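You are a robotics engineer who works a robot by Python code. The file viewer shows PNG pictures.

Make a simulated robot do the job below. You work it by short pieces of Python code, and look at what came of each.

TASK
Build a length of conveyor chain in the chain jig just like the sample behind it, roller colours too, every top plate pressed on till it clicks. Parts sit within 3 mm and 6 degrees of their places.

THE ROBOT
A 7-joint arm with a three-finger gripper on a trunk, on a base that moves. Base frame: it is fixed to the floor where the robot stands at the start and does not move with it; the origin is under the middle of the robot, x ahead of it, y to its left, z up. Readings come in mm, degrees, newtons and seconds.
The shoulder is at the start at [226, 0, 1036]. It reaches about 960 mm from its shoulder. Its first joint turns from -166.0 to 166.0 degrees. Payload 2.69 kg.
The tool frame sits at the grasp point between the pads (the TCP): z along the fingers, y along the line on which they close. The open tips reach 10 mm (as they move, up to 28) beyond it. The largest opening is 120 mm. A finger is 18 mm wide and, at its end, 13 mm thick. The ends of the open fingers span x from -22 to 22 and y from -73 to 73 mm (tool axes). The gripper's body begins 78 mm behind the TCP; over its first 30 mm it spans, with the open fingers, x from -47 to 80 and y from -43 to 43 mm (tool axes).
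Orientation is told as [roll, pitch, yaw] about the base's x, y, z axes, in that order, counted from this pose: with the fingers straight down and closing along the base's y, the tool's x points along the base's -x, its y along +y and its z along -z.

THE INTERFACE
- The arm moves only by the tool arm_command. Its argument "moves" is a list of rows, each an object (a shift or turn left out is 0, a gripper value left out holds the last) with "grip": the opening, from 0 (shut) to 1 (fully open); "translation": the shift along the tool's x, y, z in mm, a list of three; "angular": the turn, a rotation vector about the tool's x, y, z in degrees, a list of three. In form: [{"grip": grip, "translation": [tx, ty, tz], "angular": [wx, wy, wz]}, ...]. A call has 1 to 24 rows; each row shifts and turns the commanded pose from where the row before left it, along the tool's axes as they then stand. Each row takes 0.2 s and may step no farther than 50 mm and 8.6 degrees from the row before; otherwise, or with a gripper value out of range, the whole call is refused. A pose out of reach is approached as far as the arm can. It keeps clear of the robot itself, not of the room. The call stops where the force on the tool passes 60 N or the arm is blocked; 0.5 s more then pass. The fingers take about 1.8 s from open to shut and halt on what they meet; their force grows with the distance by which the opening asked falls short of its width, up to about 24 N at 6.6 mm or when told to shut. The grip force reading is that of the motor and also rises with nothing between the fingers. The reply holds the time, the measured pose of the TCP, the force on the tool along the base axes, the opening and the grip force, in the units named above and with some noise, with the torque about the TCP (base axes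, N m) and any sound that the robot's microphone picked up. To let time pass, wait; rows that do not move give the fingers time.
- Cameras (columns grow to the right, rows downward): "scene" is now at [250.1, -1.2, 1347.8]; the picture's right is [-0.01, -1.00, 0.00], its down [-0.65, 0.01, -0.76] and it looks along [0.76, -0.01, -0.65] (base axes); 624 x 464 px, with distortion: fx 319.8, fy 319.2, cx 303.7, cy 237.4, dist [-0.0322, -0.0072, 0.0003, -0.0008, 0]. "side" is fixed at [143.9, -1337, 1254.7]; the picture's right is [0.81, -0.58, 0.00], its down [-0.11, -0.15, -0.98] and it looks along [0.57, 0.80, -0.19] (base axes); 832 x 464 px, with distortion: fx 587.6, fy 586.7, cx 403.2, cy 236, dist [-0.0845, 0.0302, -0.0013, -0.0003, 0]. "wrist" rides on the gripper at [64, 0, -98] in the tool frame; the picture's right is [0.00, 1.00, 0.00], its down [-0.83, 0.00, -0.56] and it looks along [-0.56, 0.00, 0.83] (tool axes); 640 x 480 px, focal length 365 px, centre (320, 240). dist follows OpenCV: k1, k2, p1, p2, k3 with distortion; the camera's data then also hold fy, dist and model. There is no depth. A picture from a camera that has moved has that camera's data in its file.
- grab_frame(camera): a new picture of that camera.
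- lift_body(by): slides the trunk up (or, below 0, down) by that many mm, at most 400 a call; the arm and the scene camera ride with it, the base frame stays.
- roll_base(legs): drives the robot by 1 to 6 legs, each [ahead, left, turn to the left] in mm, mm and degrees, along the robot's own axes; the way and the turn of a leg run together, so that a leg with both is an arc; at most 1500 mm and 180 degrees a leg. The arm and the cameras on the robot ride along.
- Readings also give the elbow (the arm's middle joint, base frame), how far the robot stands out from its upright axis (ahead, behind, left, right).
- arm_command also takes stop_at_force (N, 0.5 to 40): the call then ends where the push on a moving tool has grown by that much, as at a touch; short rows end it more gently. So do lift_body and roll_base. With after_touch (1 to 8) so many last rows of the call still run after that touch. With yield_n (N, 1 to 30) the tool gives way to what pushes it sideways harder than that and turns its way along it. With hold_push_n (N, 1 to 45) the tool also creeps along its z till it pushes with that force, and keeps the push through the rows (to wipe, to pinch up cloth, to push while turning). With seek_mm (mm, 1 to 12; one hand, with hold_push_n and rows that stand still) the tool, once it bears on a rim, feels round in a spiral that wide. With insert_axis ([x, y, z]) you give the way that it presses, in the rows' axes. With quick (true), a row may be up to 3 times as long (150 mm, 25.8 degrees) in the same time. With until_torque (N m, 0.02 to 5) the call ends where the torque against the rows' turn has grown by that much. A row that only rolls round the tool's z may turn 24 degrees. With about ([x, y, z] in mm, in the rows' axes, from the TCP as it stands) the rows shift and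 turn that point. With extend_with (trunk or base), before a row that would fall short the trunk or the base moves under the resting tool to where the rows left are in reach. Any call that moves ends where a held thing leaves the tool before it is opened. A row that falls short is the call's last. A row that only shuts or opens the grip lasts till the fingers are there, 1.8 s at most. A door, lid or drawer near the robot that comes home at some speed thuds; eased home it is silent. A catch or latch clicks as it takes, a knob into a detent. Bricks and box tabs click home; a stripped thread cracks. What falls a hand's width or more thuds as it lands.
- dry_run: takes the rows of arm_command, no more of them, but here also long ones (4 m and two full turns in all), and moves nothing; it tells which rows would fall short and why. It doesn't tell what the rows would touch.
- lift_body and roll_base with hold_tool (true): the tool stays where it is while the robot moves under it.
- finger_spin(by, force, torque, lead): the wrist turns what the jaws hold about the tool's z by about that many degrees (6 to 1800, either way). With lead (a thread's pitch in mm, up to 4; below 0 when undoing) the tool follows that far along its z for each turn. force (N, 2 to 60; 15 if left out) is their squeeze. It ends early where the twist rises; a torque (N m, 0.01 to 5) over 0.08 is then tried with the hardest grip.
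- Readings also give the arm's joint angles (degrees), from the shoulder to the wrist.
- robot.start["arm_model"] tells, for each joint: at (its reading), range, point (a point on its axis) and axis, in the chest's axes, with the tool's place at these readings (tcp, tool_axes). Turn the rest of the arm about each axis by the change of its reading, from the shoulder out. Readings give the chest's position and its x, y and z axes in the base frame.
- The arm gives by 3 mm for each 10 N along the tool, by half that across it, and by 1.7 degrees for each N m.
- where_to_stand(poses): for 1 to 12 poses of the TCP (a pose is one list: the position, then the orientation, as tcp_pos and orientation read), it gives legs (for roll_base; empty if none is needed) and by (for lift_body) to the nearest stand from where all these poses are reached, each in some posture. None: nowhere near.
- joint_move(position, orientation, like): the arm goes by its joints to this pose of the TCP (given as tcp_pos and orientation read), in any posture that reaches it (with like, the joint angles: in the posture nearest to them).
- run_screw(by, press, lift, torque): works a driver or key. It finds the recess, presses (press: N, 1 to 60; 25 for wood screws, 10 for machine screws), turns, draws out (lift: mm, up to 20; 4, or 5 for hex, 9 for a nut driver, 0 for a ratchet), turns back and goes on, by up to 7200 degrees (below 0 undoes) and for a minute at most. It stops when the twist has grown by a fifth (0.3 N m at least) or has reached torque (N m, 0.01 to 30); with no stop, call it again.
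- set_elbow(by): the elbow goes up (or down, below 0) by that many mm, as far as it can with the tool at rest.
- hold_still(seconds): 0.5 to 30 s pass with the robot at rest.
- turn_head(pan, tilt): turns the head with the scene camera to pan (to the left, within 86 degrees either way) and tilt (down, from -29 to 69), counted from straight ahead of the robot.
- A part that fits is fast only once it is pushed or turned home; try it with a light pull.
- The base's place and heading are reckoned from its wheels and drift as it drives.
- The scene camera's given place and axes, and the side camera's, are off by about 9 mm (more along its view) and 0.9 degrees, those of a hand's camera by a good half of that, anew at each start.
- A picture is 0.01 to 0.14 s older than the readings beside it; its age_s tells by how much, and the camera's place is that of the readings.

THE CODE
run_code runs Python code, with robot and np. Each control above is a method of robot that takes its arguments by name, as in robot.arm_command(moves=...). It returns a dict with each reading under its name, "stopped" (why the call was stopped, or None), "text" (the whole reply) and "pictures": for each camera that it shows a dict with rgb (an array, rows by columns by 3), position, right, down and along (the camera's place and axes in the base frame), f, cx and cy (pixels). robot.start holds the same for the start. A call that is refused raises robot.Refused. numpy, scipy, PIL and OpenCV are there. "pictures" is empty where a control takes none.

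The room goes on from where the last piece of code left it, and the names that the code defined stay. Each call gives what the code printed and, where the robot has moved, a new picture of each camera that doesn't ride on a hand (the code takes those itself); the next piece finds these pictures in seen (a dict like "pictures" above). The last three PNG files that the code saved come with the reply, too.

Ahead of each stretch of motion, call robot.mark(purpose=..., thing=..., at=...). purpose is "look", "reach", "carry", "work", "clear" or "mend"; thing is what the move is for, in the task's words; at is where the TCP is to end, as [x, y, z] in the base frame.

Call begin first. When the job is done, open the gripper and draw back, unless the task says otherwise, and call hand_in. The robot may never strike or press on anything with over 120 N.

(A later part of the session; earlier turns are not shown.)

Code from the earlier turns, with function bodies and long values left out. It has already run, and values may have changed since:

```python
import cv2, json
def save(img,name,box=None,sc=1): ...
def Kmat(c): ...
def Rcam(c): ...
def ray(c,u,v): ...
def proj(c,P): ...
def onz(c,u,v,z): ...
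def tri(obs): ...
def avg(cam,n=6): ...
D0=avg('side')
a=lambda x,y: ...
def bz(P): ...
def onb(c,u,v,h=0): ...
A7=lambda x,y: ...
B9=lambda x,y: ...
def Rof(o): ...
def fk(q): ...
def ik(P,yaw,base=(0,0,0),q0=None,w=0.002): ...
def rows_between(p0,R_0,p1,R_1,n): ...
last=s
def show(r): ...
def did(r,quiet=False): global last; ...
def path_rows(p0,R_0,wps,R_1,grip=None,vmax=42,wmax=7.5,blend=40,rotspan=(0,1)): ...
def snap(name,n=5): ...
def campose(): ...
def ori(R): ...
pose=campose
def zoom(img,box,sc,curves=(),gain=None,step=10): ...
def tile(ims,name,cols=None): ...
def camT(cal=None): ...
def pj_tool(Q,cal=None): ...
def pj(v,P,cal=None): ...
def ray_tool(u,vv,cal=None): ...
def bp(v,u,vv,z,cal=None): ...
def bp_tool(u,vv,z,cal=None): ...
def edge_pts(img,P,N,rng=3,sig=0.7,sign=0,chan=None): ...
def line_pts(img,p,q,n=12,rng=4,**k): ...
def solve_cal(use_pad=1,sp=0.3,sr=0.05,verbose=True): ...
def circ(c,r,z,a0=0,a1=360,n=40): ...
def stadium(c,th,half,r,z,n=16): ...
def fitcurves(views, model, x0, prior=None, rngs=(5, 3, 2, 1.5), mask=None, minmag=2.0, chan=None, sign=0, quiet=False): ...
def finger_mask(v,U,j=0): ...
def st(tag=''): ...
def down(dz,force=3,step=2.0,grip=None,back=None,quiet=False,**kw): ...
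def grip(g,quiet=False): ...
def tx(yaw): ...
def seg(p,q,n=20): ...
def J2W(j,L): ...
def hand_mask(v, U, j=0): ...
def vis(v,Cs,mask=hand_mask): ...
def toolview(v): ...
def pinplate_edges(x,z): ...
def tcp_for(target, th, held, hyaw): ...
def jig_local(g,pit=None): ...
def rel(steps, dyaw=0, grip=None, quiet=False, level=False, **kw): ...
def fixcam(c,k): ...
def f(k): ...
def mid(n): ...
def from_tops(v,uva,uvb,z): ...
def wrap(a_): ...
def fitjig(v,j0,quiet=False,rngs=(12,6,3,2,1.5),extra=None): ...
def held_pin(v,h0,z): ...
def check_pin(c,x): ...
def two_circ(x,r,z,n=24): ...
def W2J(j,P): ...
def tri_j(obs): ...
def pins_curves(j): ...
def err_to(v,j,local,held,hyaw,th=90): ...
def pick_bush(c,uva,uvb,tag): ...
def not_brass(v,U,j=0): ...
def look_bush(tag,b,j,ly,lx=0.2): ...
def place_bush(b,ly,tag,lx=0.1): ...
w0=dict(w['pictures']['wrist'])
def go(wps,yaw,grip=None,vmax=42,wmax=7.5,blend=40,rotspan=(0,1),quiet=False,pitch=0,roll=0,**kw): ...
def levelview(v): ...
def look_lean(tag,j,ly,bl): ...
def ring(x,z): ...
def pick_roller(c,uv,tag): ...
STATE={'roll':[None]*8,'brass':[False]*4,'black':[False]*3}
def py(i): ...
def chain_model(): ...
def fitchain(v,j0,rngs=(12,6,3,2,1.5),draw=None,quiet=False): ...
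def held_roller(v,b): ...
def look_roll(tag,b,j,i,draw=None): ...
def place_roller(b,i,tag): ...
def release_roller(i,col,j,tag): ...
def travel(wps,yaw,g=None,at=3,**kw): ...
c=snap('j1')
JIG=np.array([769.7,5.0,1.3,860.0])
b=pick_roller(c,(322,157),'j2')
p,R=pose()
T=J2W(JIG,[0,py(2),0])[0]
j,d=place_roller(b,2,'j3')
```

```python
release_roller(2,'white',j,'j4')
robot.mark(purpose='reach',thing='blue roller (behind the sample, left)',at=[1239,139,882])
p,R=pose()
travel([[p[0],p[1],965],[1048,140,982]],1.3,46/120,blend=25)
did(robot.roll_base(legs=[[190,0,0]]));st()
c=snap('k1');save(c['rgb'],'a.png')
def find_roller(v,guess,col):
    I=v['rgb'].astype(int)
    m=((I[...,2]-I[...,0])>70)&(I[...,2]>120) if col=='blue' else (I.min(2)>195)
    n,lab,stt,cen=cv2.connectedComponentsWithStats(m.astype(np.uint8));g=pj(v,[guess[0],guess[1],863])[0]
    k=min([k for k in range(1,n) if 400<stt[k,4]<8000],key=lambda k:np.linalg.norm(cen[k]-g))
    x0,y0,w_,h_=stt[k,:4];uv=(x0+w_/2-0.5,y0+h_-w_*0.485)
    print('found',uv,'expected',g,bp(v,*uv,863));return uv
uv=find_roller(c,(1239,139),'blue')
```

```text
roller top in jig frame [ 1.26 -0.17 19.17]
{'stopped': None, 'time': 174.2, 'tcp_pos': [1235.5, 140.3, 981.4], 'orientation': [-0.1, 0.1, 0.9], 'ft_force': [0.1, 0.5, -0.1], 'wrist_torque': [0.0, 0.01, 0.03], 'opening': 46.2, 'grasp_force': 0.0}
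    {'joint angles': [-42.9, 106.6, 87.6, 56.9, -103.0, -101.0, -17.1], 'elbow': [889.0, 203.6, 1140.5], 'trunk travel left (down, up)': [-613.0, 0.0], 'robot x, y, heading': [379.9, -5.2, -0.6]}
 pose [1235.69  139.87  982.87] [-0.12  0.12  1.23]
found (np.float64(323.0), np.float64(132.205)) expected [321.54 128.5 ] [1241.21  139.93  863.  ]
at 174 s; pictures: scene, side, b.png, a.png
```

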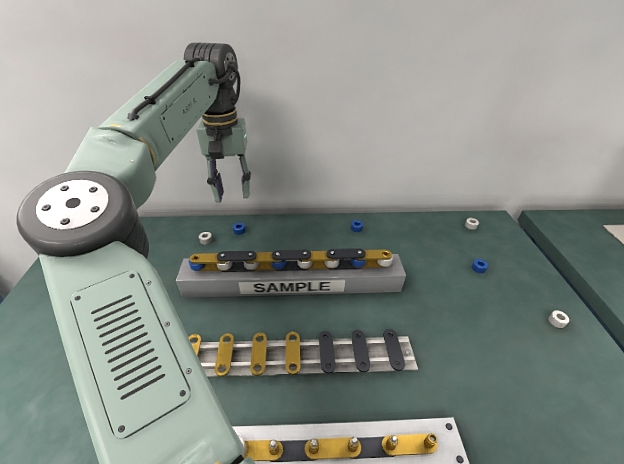

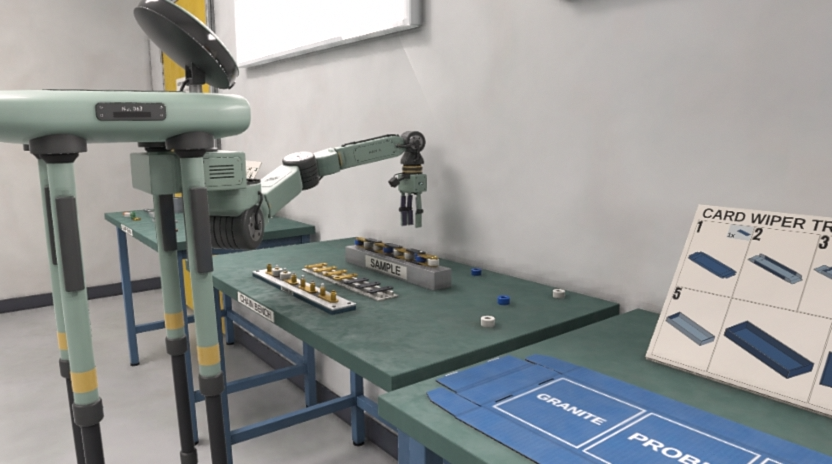

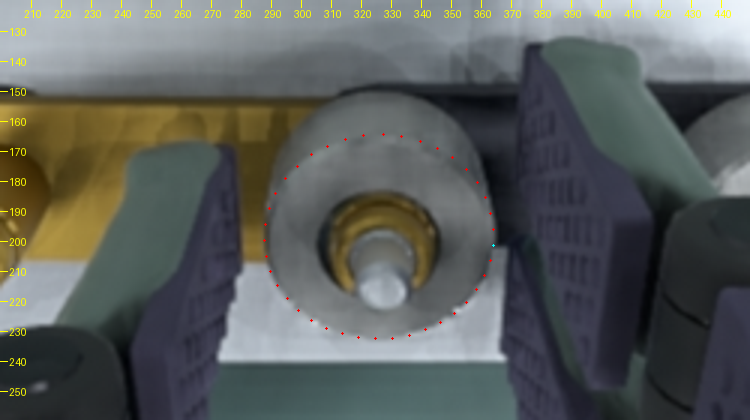

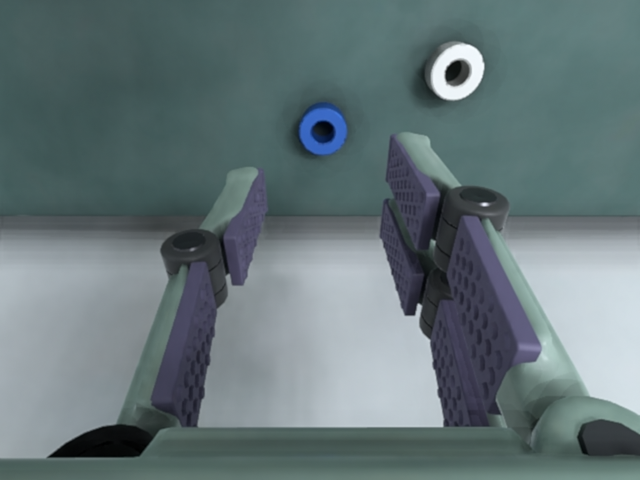

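```python
wB=bp(c,457.5,71,863);print('wB',wB)
b=pick_roller(c,uv,'k2')
robot.mark(purpose='carry',thing='blue roller onto the left end bush',at=[766,183,899])
p,R=pose()
travel([[p[0],p[1],992],[1150,p[1]+12,992]],1.3,blend=35)
did(robot.roll_base(legs=[[-185,0,0]]),True)
T=J2W(JIG,[0,py(0),0])[0]
travel([[T[0]+30,T[1]-3,985],[T[0],T[1],946]],1.3,blend=35);st()
j,d=place_roller(b,0,'k3')
```

```text
wB [1205.83  213.    863.  ]
fit [1240.91  139.72] n 80 med 0.27
 pose [1241.21  139.08  886.35] [-0.18  0.05  1.42]
fit [1240.62  138.97  861.56] n 81 med 0.25
in tool [ 0.57 -0.02 24.78]
{'stopped': None, 'time': 177.0, 'tcp_pos': [1239.6, 139.0, 881.1], 'orientation': [-0.1, 0.1, 0.9], 'ft_force': [-0.4, -0.8, 0.0], 'wrist_torque': [0.0, 0.0, 0.01], 'opening': 27.9, 'grasp_force': 13.3}
    {'joint angles': [-44.9, 98.8, 90.8, 63.0, -98.4, -93.3, -19.7], 'elbow': [889.1, 217.4, 1093.5], "joints allow a turn about the tool's z of": [190.0, -150.0], 'trunk travel left (down, up)': [-613.0, 0.0], 'robot x, y, heading': [383.2, -2.3, -0.3]}
fit [-0.05  0.24 18.92] n 66 med 0.15
 pose [764.75 184.97 944.54] [ 0.26 -0.04  1.1 ]
held [ 0.23  0.51 18.93]
chain [770.23   7.99   1.28 859.11] sd [0.09 0.06 0.03 0.15] n 92 med 0.14
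  target-held [  1.89   0.11 -51.3 ] tilt [ 0.26 -0.04]
chain [769.78   7.61   1.24 859.63] sd [0.08 0.07 0.03 0.12] n 85 med 0.11
  target-held [ -0.01  -0.01 -29.76] tilt [-0.37  0.16]
{'stopped': "stopped in row 13: the force on the tool changed by as much as was asked; the commanded pose now lies on the row's line, as far along as the tool got", 'time': 187.3, 'tcp_pos': [765.4, 184.6, 898.9], 'orientation': [-0.3, 0.2, 1.3], 'ft_force': [-3.5, 0.0, 0.8], 'wrist_torque': [0.05, 0.03, -0.02], 'opening': 27.9, 'grasp_force': 13.7}
    {'joint angles': [-91.8, 99.7, 79.4, 123.1, -104.4, -93.5, -34.6], 'elbow': [446.3, 353.0, 1102.5], "joints allow a turn about the tool's z of": [210.0, -110.0], 'trunk travel left (down, up)': [-614.0, -1.0], 'robot x, y, heading': [197.7, 1.2, -0.7], 'stopped in row 13': "the force on the tool changed by as much as was asked; the commanded pose now lies on the row's line, as far along as the tool got"}
chain [770.42   7.53   1.23 859.93] sd [0.08 0.05 0.03 0.09] n 75 med 0.11
  target-held [ 0.39  0.1  -5.56] tilt [-0.29  0.17]
at 187 s; pictures: scene, side, b.png, c.png, a.png
```

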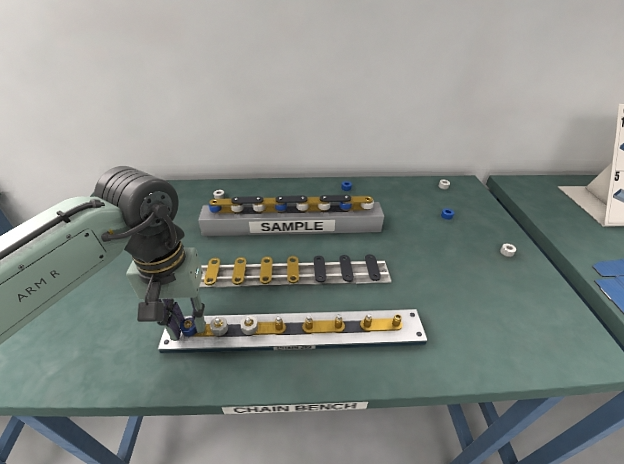

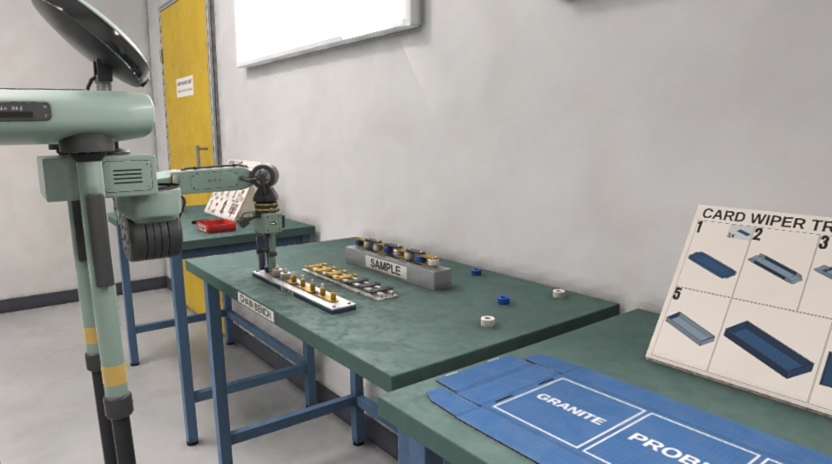

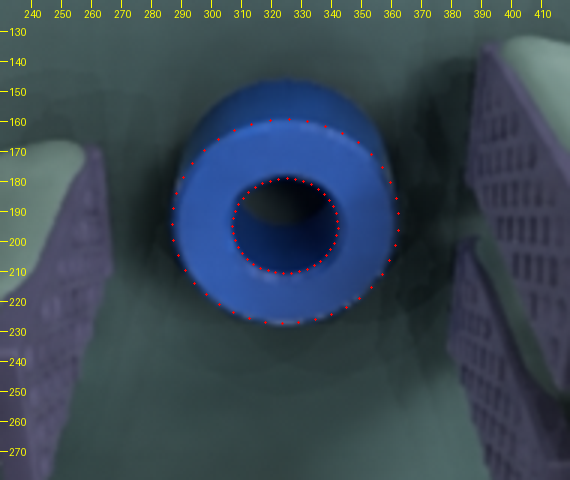

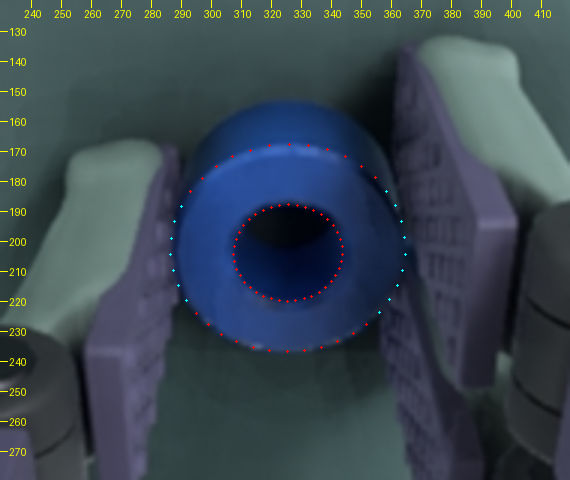

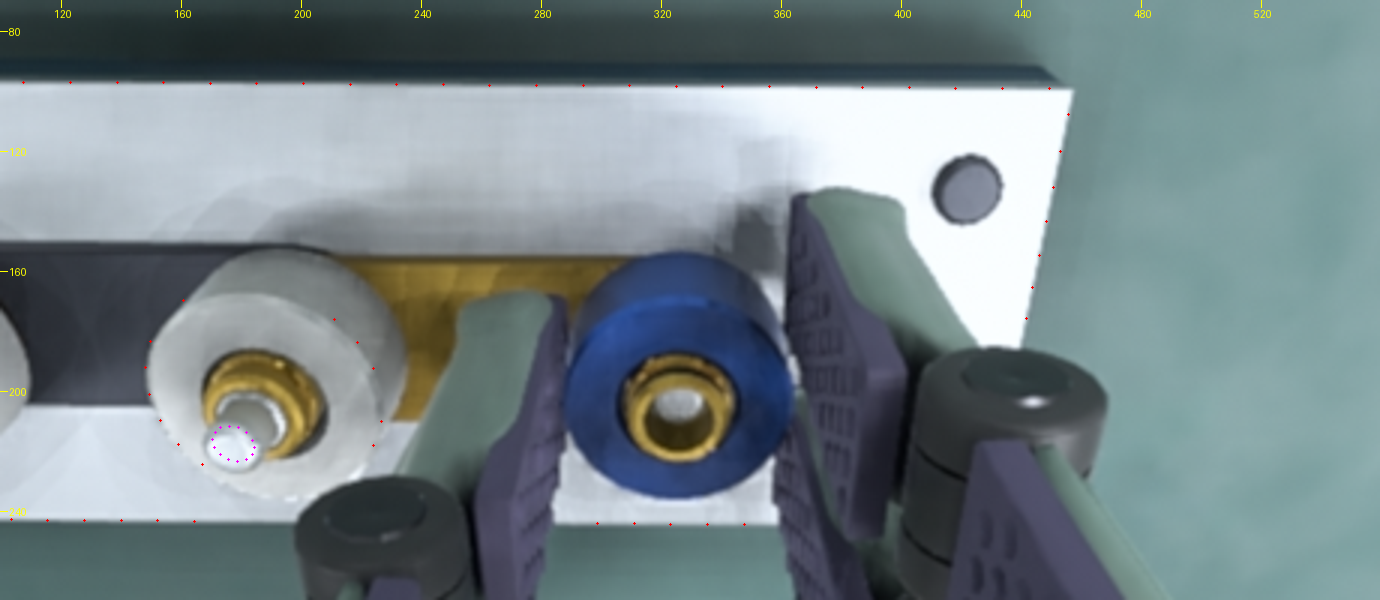

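```python
JIG=np.array([770.0,7.2,1.25,860.0])
release_roller(0,'blue',j,'k4')
robot.mark(purpose='reach',thing='white roller (behind the sample)',at=[1206,213,882])
p,R=pose()
travel([[p[0],p[1],965],[1025,214,982]],1.3,46/120,blend=25)
did(robot.roll_base(legs=[[180,0,0]]),True);st()
c=snap('l1');uv=find_roller(c,wB,'white')
assert np.linalg.norm(bp(c,*uv,863)-wB)<12
b=pick_roller(c,uv,'l2')
robot.mark(purpose='carry',thing='white roller onto the fifth bush from the left',at=[771,-18,899])
p,R=pose()
travel([[p[0],p[1],992],[1130,p[1]-40,992]],1.3,blend=35)
did(robot.roll_base(legs=[[-180,0,0]]),True)
T=J2W(JIG,[0,py(4),0])[0]
travel([[T[0]+25,T[1]+25,980],[T[0],T[1],946]],1.3,blend=35);st()
j,d=place_roller(b,4,'l3')
```

```text
roller top in jig frame [ 0.72 -0.19 19.12]
 pose [1206.34  212.11  980.04] [0.15 0.14 1.13]
found (np.float64(325.0), np.float64(123.205)) expected [323.78 123.57] [1205.6   213.71  863.  ]
fit [1205.44  213.43] n 80 med 0.12
 pose [1205.42  215.04  887.26] [0.15 0.04 1.15]
fit [1205.86  214.44  862.09] n 83 med 0.21
in tool [-0.44 -0.68 25.17]
{'stopped': None, 'time': 195.5, 'tcp_pos': [1206.8, 212.3, 883.2], 'orientation': [0.2, 0.2, 0.9], 'ft_force': [-0.6, -0.7, 0.2], 'wrist_torque': [0.03, -0.01, 0.0], 'opening': 27.4, 'grasp_force': 14.0}
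    {'joint angles': [-52.9, 97.8, 89.0, 65.1, -96.5, -94.4, -13.8], 'elbow': [848.0, 258.6, 1086.8], "joints allow a turn about the tool's z of": [180.0, -160.0], 'trunk travel left (down, up)': [-616.0, -3.0], 'robot x, y, heading': [374.2, -1.9, -0.5]}
fit [ 0.72  0.29 19.48] n 66 med 0.13
 pose [770.68 -18.62 945.2 ] [0.02 0.18 1.21]
held [ 0.68  0.33 19.48]
chain [769.33   4.56   1.27 860.08] sd [0.04 0.08 0.01 0.12] n 140 med 0.12
  target-held [  0.16  -2.54 -50.44] tilt [0.02 0.18]
chain [768.11   4.85   1.35 859.76] sd [0.04 0.09 0.01 0.11] n 113 med 0.1
  target-held [ -0.41  -1.44 -30.36] tilt [-0.02  0.18]
{'stopped': "stopped in row 7: the force on the tool changed by as much as was asked; the commanded pose now lies on the row's line, as far along as the tool got", 'time': 204.5, 'tcp_pos': [770.6, -20.6, 916.6], 'orientation': [0.0, 0.2, 0.8], 'ft_force': [-0.1, 0.3, 0.3], 'wrist_torque': [0.02, -0.01, -0.01], 'opening': 27.4, 'grasp_force': 13.6}
    {'joint angles': [-66.0, 106.2, 77.4, 130.2, -110.5, -89.0, -67.3], 'elbow': [596.2, 297.7, 1144.8], "joints allow a turn about the tool's z of": [240.0, -90.0], 'trunk travel left (down, up)': [-616.0, -3.0], 'robot x, y, heading': [199.7, 2.4, -0.7], 'stopped in row 7': "the force on the tool changed by as much as was asked; the commanded pose now lies on the row's line, as far along as the tool got"}
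chain [769.47   6.08   1.25 859.94] sd [0.04 0.11 0.02 0.11] n 107 med 0.1
  target-held [ -0.66  -0.46 -21.51] tilt [0.04 0.16]
at 204 s; pictures: scene, side, b.png, c.png, a.png
```

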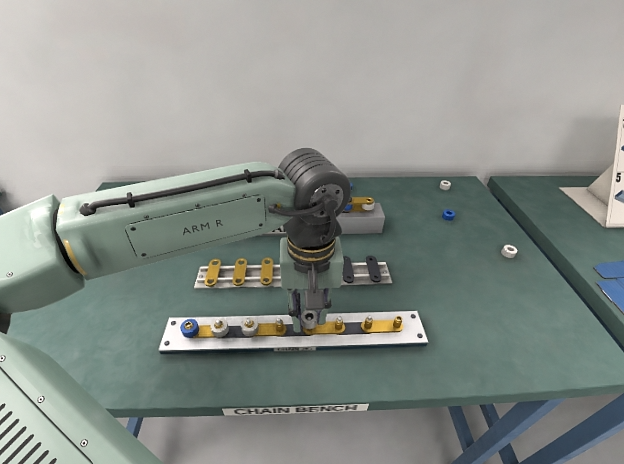

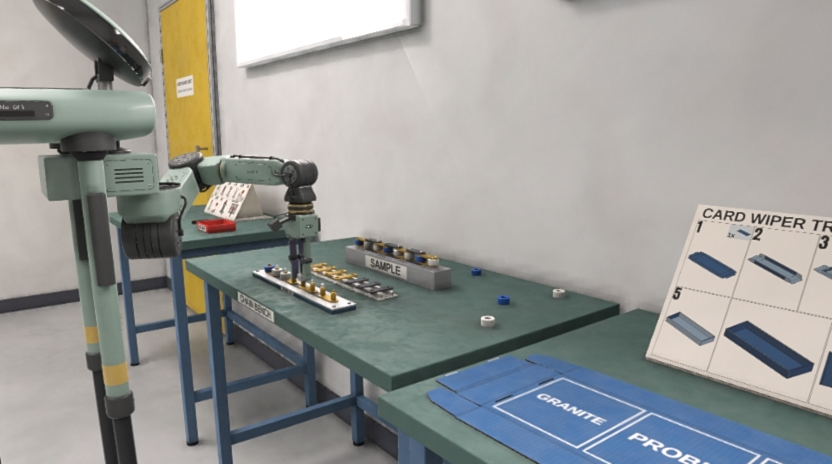

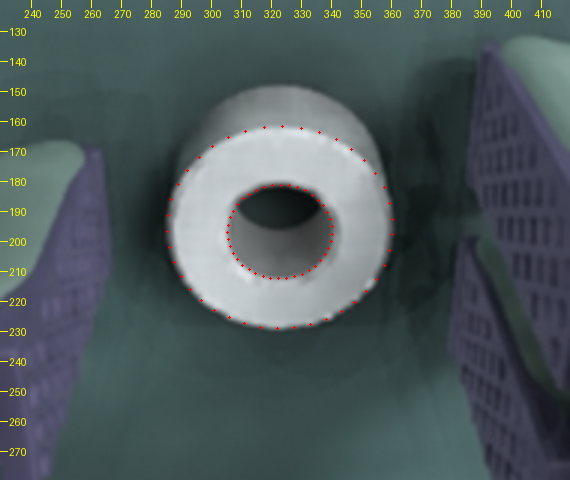

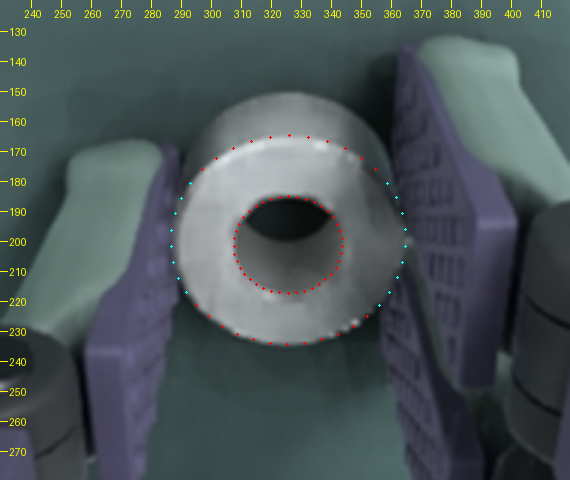

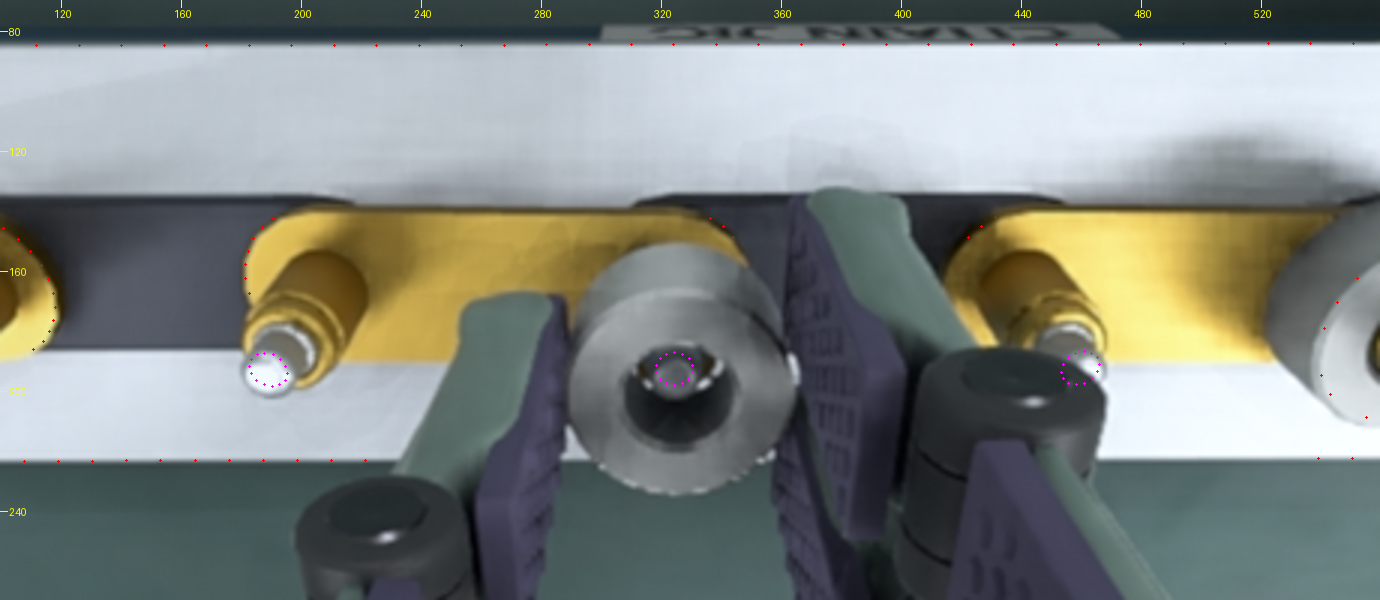

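```python
def finish_roller(b,i,j,d,tag):
    n=int((-d[2])/2.5)+1
    r=rel([[d[0]*0.9,d[1]*0.9,0],[0,0,-0.5]]+[[0,0,-2.5]]*n,stop_at_force=8)
    v,j,d=look_roll(tag,b,j,i,draw=('a.png',(100,70,560,270),3));return j,d
j,d=finish_roller(b,4,j,d,'l4')
```

```text
{'stopped': "stopped in row 11: the force on the tool changed by as much as was asked; the commanded pose now lies on the row's line, as far along as the tool got", 'time': 207.3, 'tcp_pos': [769.7, -20.6, 900.4], 'orientation': [0.0, 0.2, 0.8], 'ft_force': [0.0, -1.0, -0.5], 'wrist_torque': [0.01, 0.03, 0.0], 'opening': 27.4, 'grasp_force': 13.4}
    {'joint angles': [-65.7, 104.9, 79.3, 131.2, -108.4, -88.1, -68.0], 'elbow': [599.4, 298.2, 1137.8], "joints allow a turn about the tool's z of": [240.0, -110.0], 'trunk travel left (down, up)': [-616.0, -3.0], 'robot x, y, heading': [199.7, 2.4, -0.7], 'stopped in row 11': "the force on the tool changed by as much as was asked; the commanded pose now lies on the row's line, as far along as the tool got"}
chain [769.92   4.96   1.2  859.6 ] sd [0.04 0.1  0.02 0.11] n 99 med 0.17
  target-held [ 0.82  0.49 -6.38] tilt [-0.07  0.12]
at 207 s; pictures: scene, side, a.png
```

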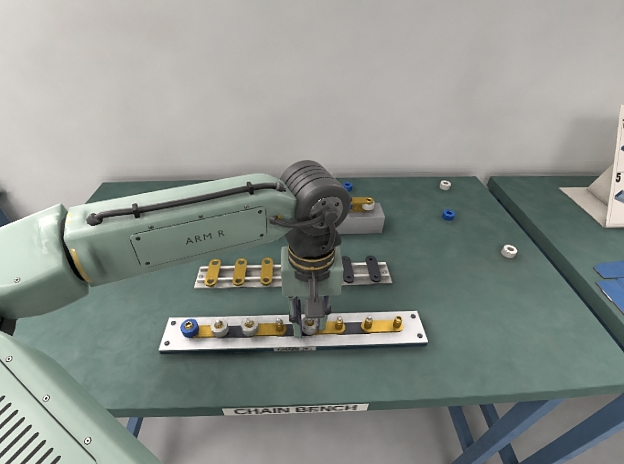

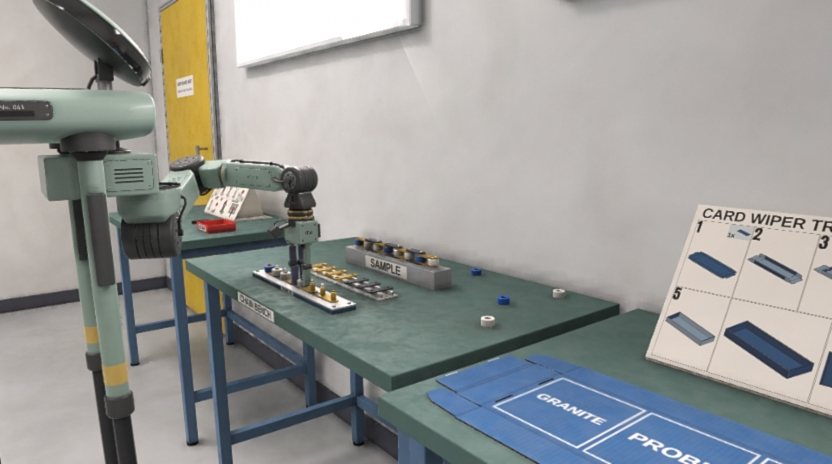

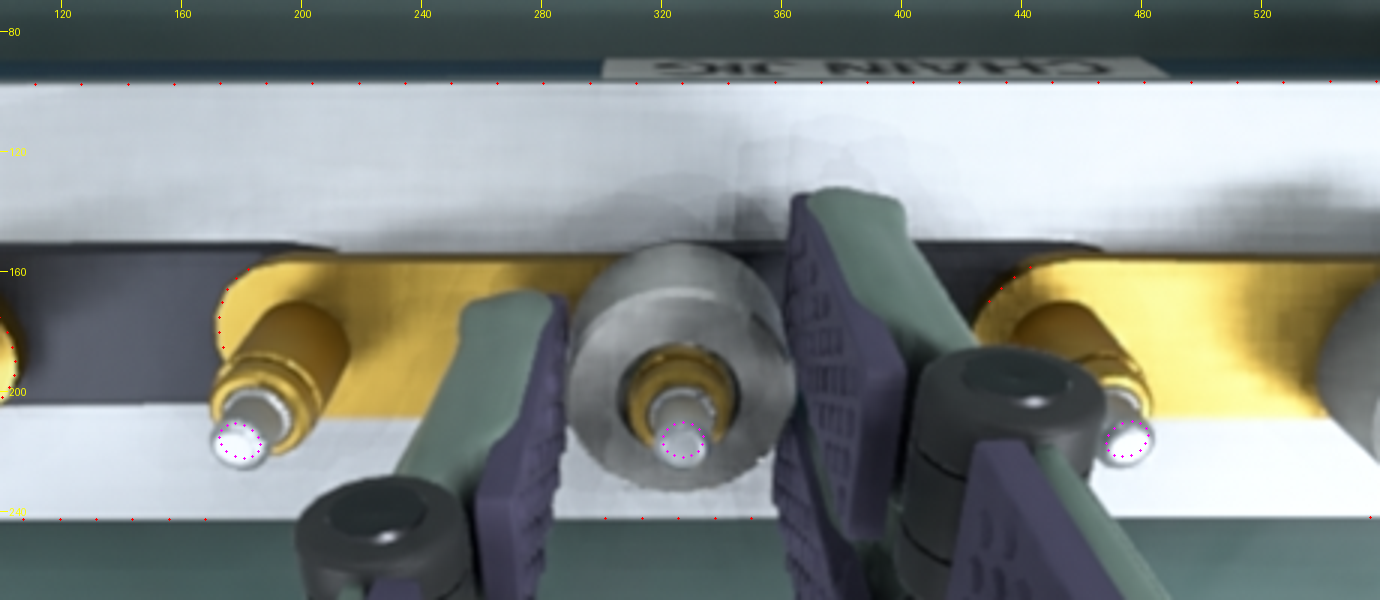

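```python
JIG=np.array([769.5,5.3,1.25,860.0])
release_roller(4,'white',j,'l5')
G=np.array([1247,-144,863.])
robot.mark(purpose='reach',thing='blue roller (behind the sample, right)',at=[1247,-144,882])
p,R=pose()
travel([[p[0],p[1],965],[1060,-143,982]],1.3,46/120,blend=25)
did(robot.roll_base(legs=[[188,0,0]]),True);st()
c=snap('m1');uv=find_roller(c,G,'blue')
assert np.linalg.norm(bp(c,*uv,863)-G)<12
b=pick_roller(c,uv,'m2')
robot.mark(purpose='carry',thing='blue roller onto the fourth bush from the left',at=[769,31,899])
p,R=pose()
travel([[p[0],p[1],992],[1160,p[1]+30,992]],1.3,blend=35)
did(robot.roll_base(legs=[[-188,0,0]]),True)
T=J2W(JIG,[0,py(3),0])[0]
travel([[T[0]+28,T[1]-20,980],[T[0],T[1],946]],1.3,blend=35);st()
j,d=place_roller(b,3,'m3')
```

```text
roller top in jig frame [-0.02 -0.45 19.38]
 pose [1249.38 -141.73  981.5 ] [-0.23 -0.18  1.93]
found (np.float64(315.5), np.float64(113.72)) expected [319.85 118.35] [1244.43 -146.61  863.  ]
fit [1243.45 -146.9 ] n 80 med 0.24
 pose [1242.45 -147.24  891.02] [-0.06 -0.11  1.85]
fit [1242.9  -146.69  863.  ] n 77 med 0.2
in tool [-0.41  0.56 28.02]
{'stopped': None, 'time': 215.1, 'tcp_pos': [1244.6, -146.7, 881.9], 'orientation': [-0.1, -0.1, 1.6], 'ft_force': [0.5, 0.4, -0.1], 'wrist_torque': [0.03, 0.02, 0.0], 'opening': 27.6, 'grasp_force': 13.9}
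    {'joint angles': [-18.7, 100.0, 93.5, 61.9, -100.4, -91.5, -45.0], 'elbow': [957.6, 74.2, 1100.7], "joints allow a turn about the tool's z of": [210.0, -130.0], 'trunk travel left (down, up)': [-616.0, -2.0], 'robot x, y, heading': [386.7, -4.1, -0.4]}
fit [ 0.72  0.3  17.88] n 67 med 0.17
 pose [769.41  30.9  949.05] [0.07 0.04 1.24]
held [ 1.06  0.34 17.88]
chain [767.27   4.02   1.06 860.67] sd [0.03 0.07 0.01 0.1 ] n 165 med 0.15
  target-held [ -1.35  -1.83 -55.3 ] tilt [0.07 0.04]
chain [767.6    4.65   1.17 859.16] sd [0.04 0.06 0.02 0.09] n 131 med 0.16
  target-held [ -0.49   0.12 -28.92] tilt [0.09 0.21]
{'stopped': "stopped in row 13: the force on the tool changed by as much as was asked; the commanded pose now lies on the row's line, as far along as the tool got", 'time': 226.4, 'tcp_pos': [768.2, 28.2, 898.6], 'orientation': [0.0, 0.4, 1.0], 'ft_force': [-3.0, 0.5, -1.0], 'wrist_torque': [-0.03, 0.08, 0.04], 'opening': 27.6, 'grasp_force': 14.3}
    {'joint angles': [-72.6, 101.9, 78.6, 130.5, -106.6, -91.0, -60.6], 'elbow': [557.8, 322.7, 1118.2], "joints allow a turn about the tool's z of": [230.0, -110.0], 'trunk travel left (down, up)': [-615.0, -1.0], 'robot x, y, heading': [193.2, 3.6, -0.3], 'stopped in row 13': "the force on the tool changed by as much as was asked; the commanded pose now lies on the row's line, as far along as the tool got"}
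chain [767.83   6.24   1.2  859.56] sd [0.04 0.09 0.02 0.1 ] n 96 med 0.14
  target-held [-0.53  0.29 -5.8 ] tilt [0.05 0.23]
at 226 s; pictures: scene, side, b.png, c.png, a.png
```

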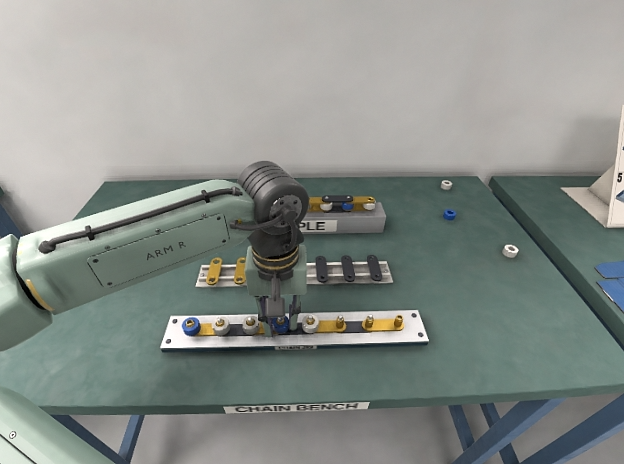

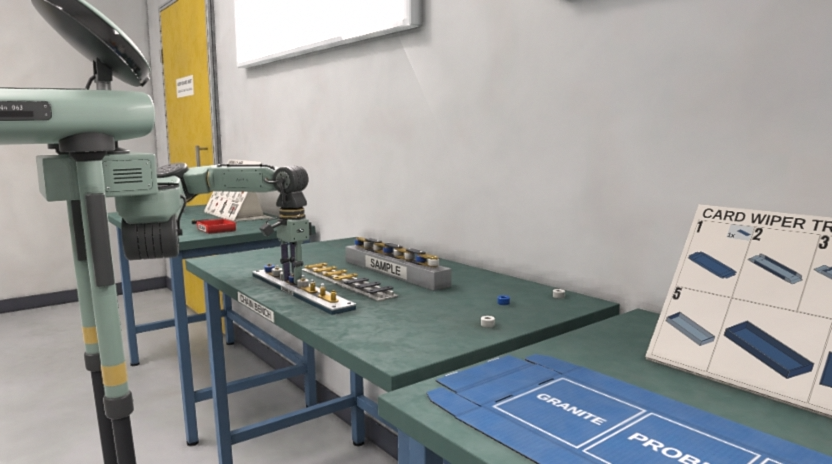

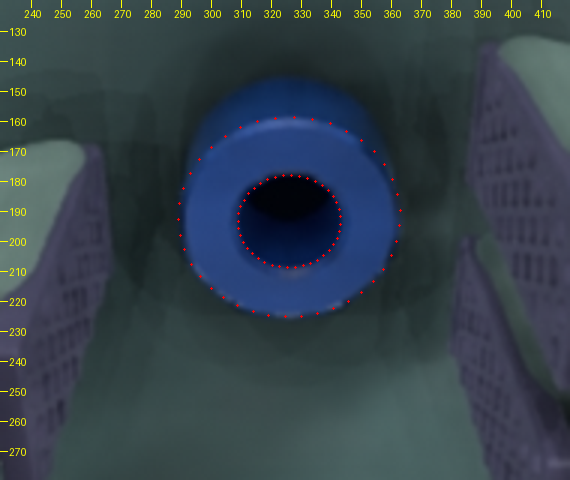

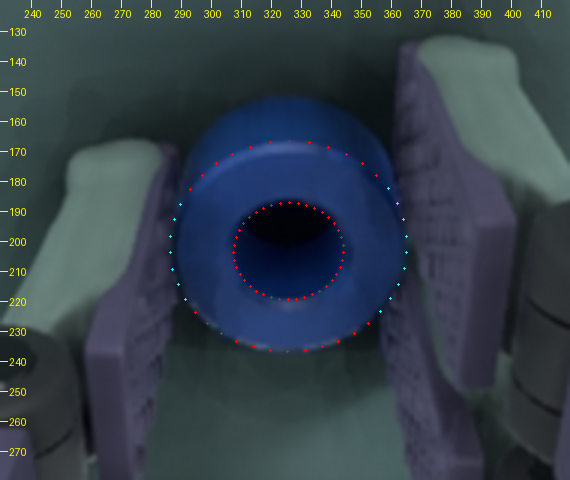

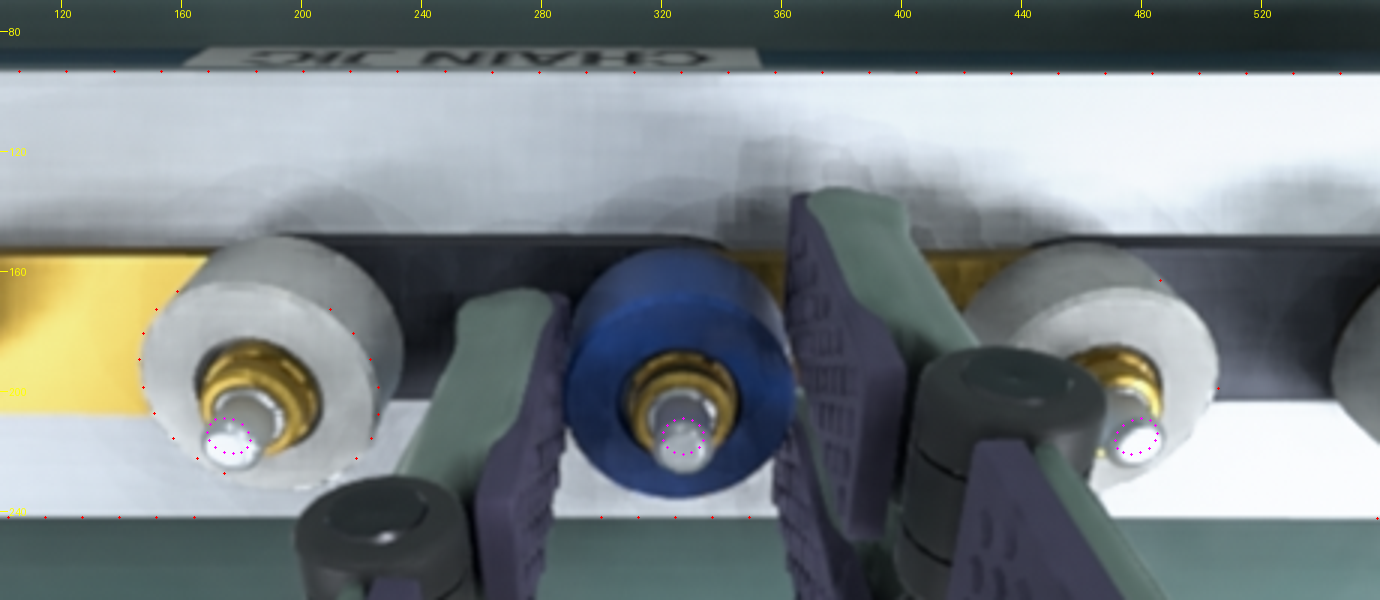

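```python
print('leg foot',bp(w0,291,178,0),'neighbour leg',bp(w0,255.5,162,0))
q=last['joint angles']
for base,P,yw in [((401,-167,0),(1254,-429,885),1.3),((401,-167,0),(1254,-429,950),1.3),((241,-167,0),(1107,-387,885),1.3),((241,-167,0),(971,-479,885),1.3),((241,-167,0),(774,-173,900),1.3),((241,-167,0),(772,-71,900),1.3),((241,-167,0),(766,158,910),-88.7),((241,-167,0),(774,-147,910),-88.7),((241,-167,0),(915,175,890),1.3),((241,-167,0),(766,158,910),91.3)]:
    qq,e,el=ik(P,yw,base,q);print(base,P,qq.round(0),round(e,1),el.round(0))
for u in (72,97,186,217):
    print(u,ray(D0,u,350))
```

```text
leg foot [ 725.12 -528.78    0.  ] neighbour leg [ 666.7  -647.09    0.  ]
(401, -167, 0) (1254, -429, 885) [ -2.  98.  91.  49. -97. -95. -49.] 0.0 [ 985. -189. 1086.]
(401, -167, 0) (1254, -429, 950) [   0.  103.   89.   43.  -99. -100.  -46.] 0.0 [ 978. -205. 1118.]
(241, -167, 0) (1107, -387, 885) [ -7.  98.  91.  51. -97. -95. -46.] 0.0 [ 826. -162. 1087.]
(241, -167, 0) (971, -479, 885) [  -9.  100.   90.   80. -100.  -92.  -73.] 0.0 [ 823. -149. 1100.]
(241, -167, 0) (774, -173, 900) [ -71.  104.   76.  138. -110.  -89.  -70.] 0.0 [ 613.  151. 1129.]
(241, -167, 0) (772, -71, 900) [ -87.   99.   75.  136. -107.  -94.  -52.] 0.0 [ 519.  185. 1101.]
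(241, -167, 0) (766, 158, 910) [-104.   92.   75.  113.  -98. -103.   78.] 0.0 [ 416.  190. 1059.]
(241, -167, 0) (774, -147, 910) [ -72.   92.   70.  138. -107. -102.   21.] 0.0 [ 611.  164. 1059.]
(241, -167, 0) (915, 175, 890) [-82.  98.  86.  87. -98. -95.  -8.] 0.0 [ 555.  180. 1091.]
(241, -167, 0) (766, 158, 910) [-106.  105.   83.  113. -107.  -90.  -99.] 0.0 [ 405.  175. 1134.]
72 [ 0.07  0.94 -0.33]
97 [ 0.1   0.94 -0.33]
186 [ 0.23  0.91 -0.35]
217 [ 0.27  0.89 -0.36]
at 226 s; pictures: none, as the robot has not moved
```

```python
JIG=np.array([767.7,5.0,1.2,860.0])
release_roller(3,'blue',j,'m4')
G=np.array([1253,-430,863.])
robot.mark(purpose='reach',thing='white roller (far right corner)',at=[1253,-430,882])
p,R=pose()
travel([[p[0],p[1],965],[1038,-277,958]],1.3,46/120,blend=25)
did(robot.roll_base(legs=[[212,-152,0]]));st()
c=snap('n1');save(c['rgb'],'a.png');uv=find_roller(c,G,'white')
```

```text
roller top in jig frame [ 0.95 -0.47 19.22]
{'stopped': None, 'time': 232.8, 'tcp_pos': [1252.6, -433.8, 956.1], 'orientation': [0.1, 0.2, 1.0], 'ft_force': [0.4, -0.2, -0.5], 'wrist_torque': [0.0, 0.03, -0.02], 'opening': 46.0, 'grasp_force': 0.1}
    {'joint angles': [1.2, 105.2, 93.1, 44.0, -102.9, -98.9, -47.2], 'elbow': [984.0, -204.1, 1130.4], 'trunk travel left (down, up)': [-615.0, -2.0], 'robot x, y, heading': [408.1, -153.7, -0.5]}
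 pose [1252.63 -434.65  958.63] [0.06 0.15 1.2 ]
found (np.float64(595.0), np.float64(371.835)) expected [331.49 137.08] [1450.77 -198.26  863.  ]
at 233 s; pictures: scene, side, b.png, a.png
```

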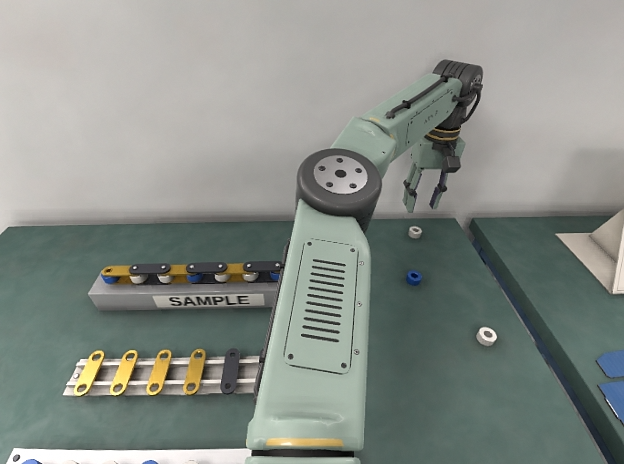

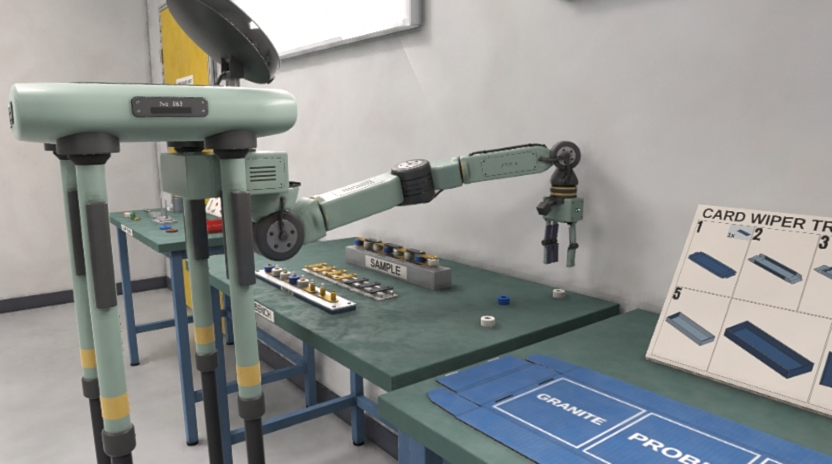

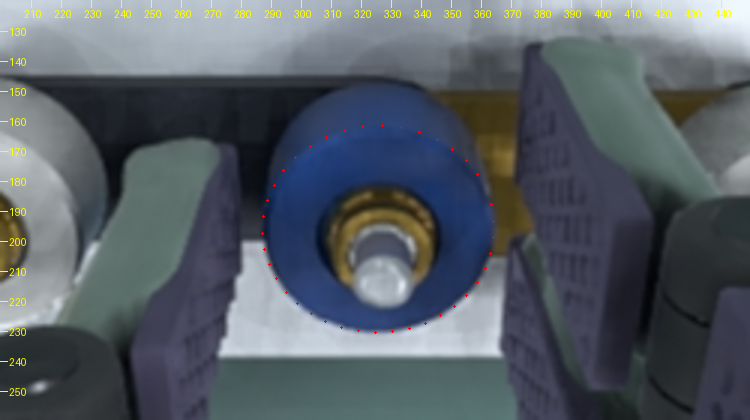

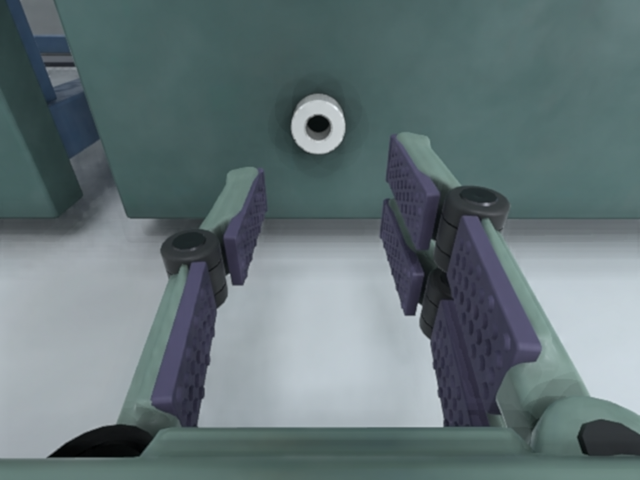

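```python
b=pick_roller(c,(318,127),'n2')
robot.mark(purpose='carry',thing='white roller onto the sixth bush from the left',at=[770,-73,899])
p,R=pose()
travel([[p[0],p[1],955],[1150,-370,955]],1.3,blend=35)
did(robot.roll_base(legs=[[-166,0,0]]),True);st()
T=J2W(JIG,[0,py(5),0])[0]
travel([[T[0]-2,T[1]-3,947]],1.3,blend=35);st()
c=snap('n3');held_roller(c,b);j=fitchain(c,JIG+[-3,-5,0,0],rngs=(16,10,6,3,2,1.5),draw=('a.png',(0,50,640,260),2.3))
```

```text
fit [1248.   -437.41] n 80 med 0.21
 pose [1247.39 -437.25  888.61] [-0.06  0.17  1.22]
fit [1246.56 -436.69  862.97] n 83 med 0.18
in tool [ 0.74  0.61 25.64]
{'stopped': None, 'time': 235.3, 'tcp_pos': [1247.6, -437.4, 881.0], 'orientation': [0.1, 0.2, 1.0], 'ft_force': [-0.1, -0.3, 0.1], 'wrist_torque': [0.02, 0.03, 0.0], 'opening': 28.0, 'grasp_force': 14.1}
    {'joint angles': [-2.1, 99.7, 94.8, 52.3, -100.8, -92.3, -51.5], 'elbow': [990.1, -184.4, 1099.9], "joints allow a turn about the tool's z of": [220.0, -120.0], 'trunk travel left (down, up)': [-615.0, -2.0], 'robot x, y, heading': [408.6, -154.1, -0.5]}
fit [-0.03  0.33 18.99] n 67 med 0.2
 pose [ 980.76 -365.63  956.59] [-0.    0.01  1.4 ]
 pose [770.11 -73.88 947.98] [ 0.05 -0.07  1.37]
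chain [765.3    4.26   1.12 860.22] sd [0.04 0.05 0.02 0.07] n 163 med 0.21
at 242 s; pictures: scene, side, b.png, c.png, a.png
```

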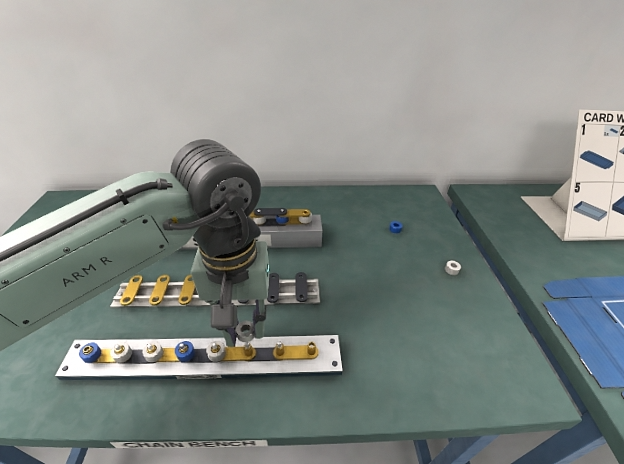

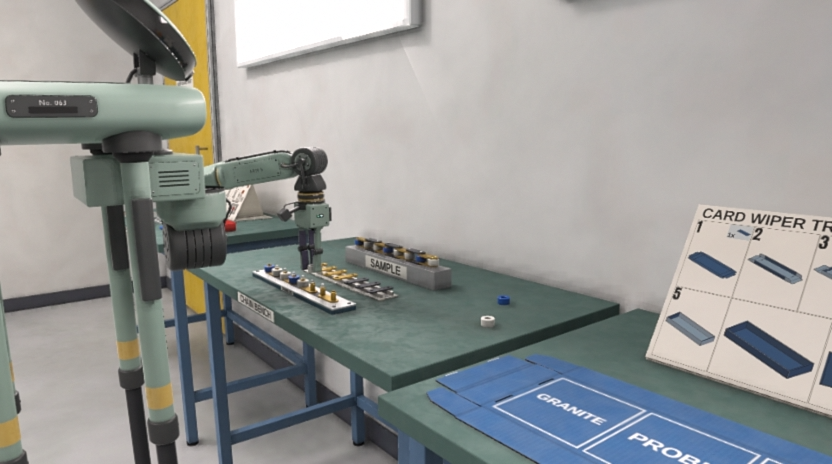

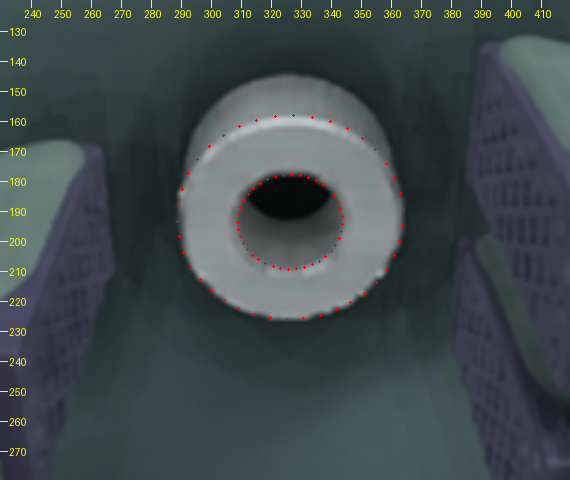

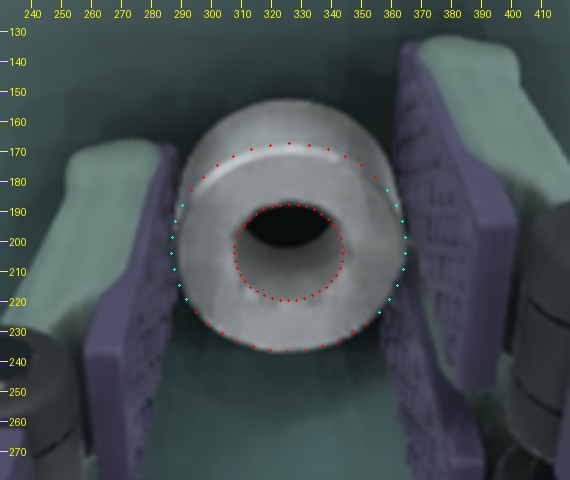

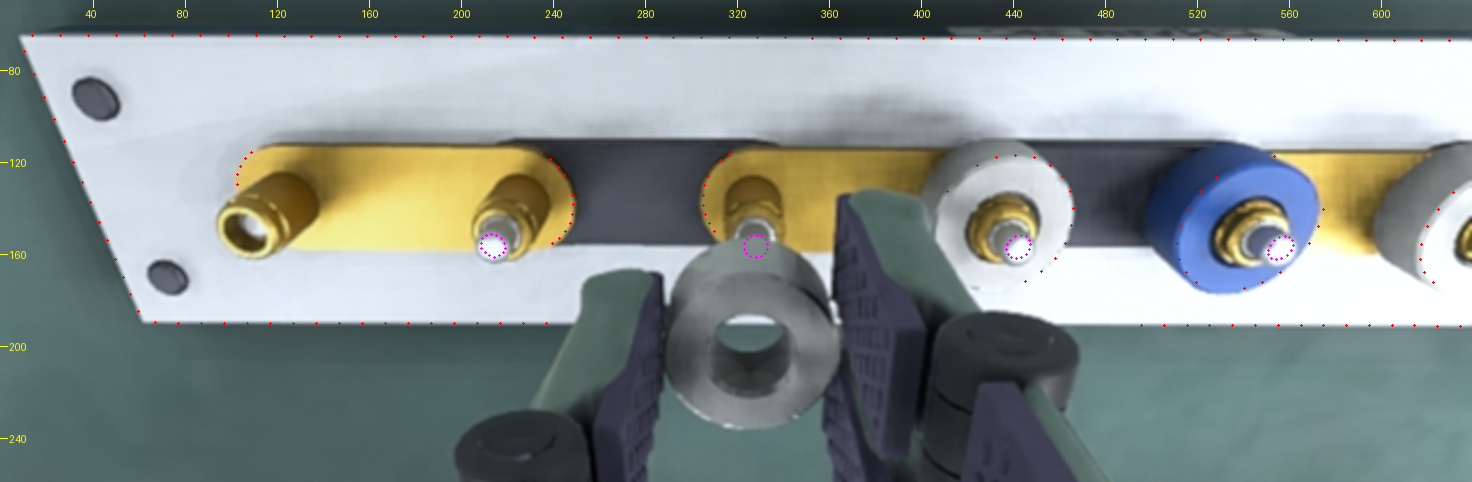

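```python
JIG=j.copy()
j,d=place_roller(b,5,'n4')
```

```text
held [-0.14  0.31 18.99]
chain [765.29   4.28   1.12 860.25] sd [0.05 0.06 0.02 0.08] n 158 med 0.21
  target-held [ -3.36   1.63 -53.53] tilt [ 0.05 -0.07]
chain [765.09   4.7    1.11 859.56] sd [0.04 0.07 0.01 0.08] n 123 med 0.11
  target-held [ -0.15  -0.52 -28.41] tilt [-0.05 -0.05]
{'stopped': "stopped in row 13: the force on the tool changed by as much as was asked; the commanded pose now lies on the row's line, as far along as the tool got", 'time': 246.8, 'tcp_pos': [766.3, -71.7, 899.2], 'orientation': [-0.1, -0.1, 0.6], 'ft_force': [-0.8, 0.2, 0.2], 'wrist_torque': [0.02, -0.04, -0.03], 'opening': 28.0, 'grasp_force': 14.1}
    {'joint angles': [-85.3, 96.1, 73.8, 137.5, -106.2, -96.2, -54.9], 'elbow': [531.5, 198.8, 1087.5], "joints allow a turn about the tool's z of": [230.0, -110.0], 'trunk travel left (down, up)': [-616.0, -3.0], 'robot x, y, heading': [240.5, -148.7, -0.6], 'stopped in row 13': "the force on the tool changed by as much as was asked; the commanded pose now lies on the row's line, as far along as the tool got"}
chain [766.46   4.05   1.06 859.74] sd [0.04 0.06 0.02 0.09] n 102 med 0.15
  target-held [ 0.04 -0.12 -6.44] tilt [-0.02  0.03]
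at 247 s; pictures: scene, side, a.png
```

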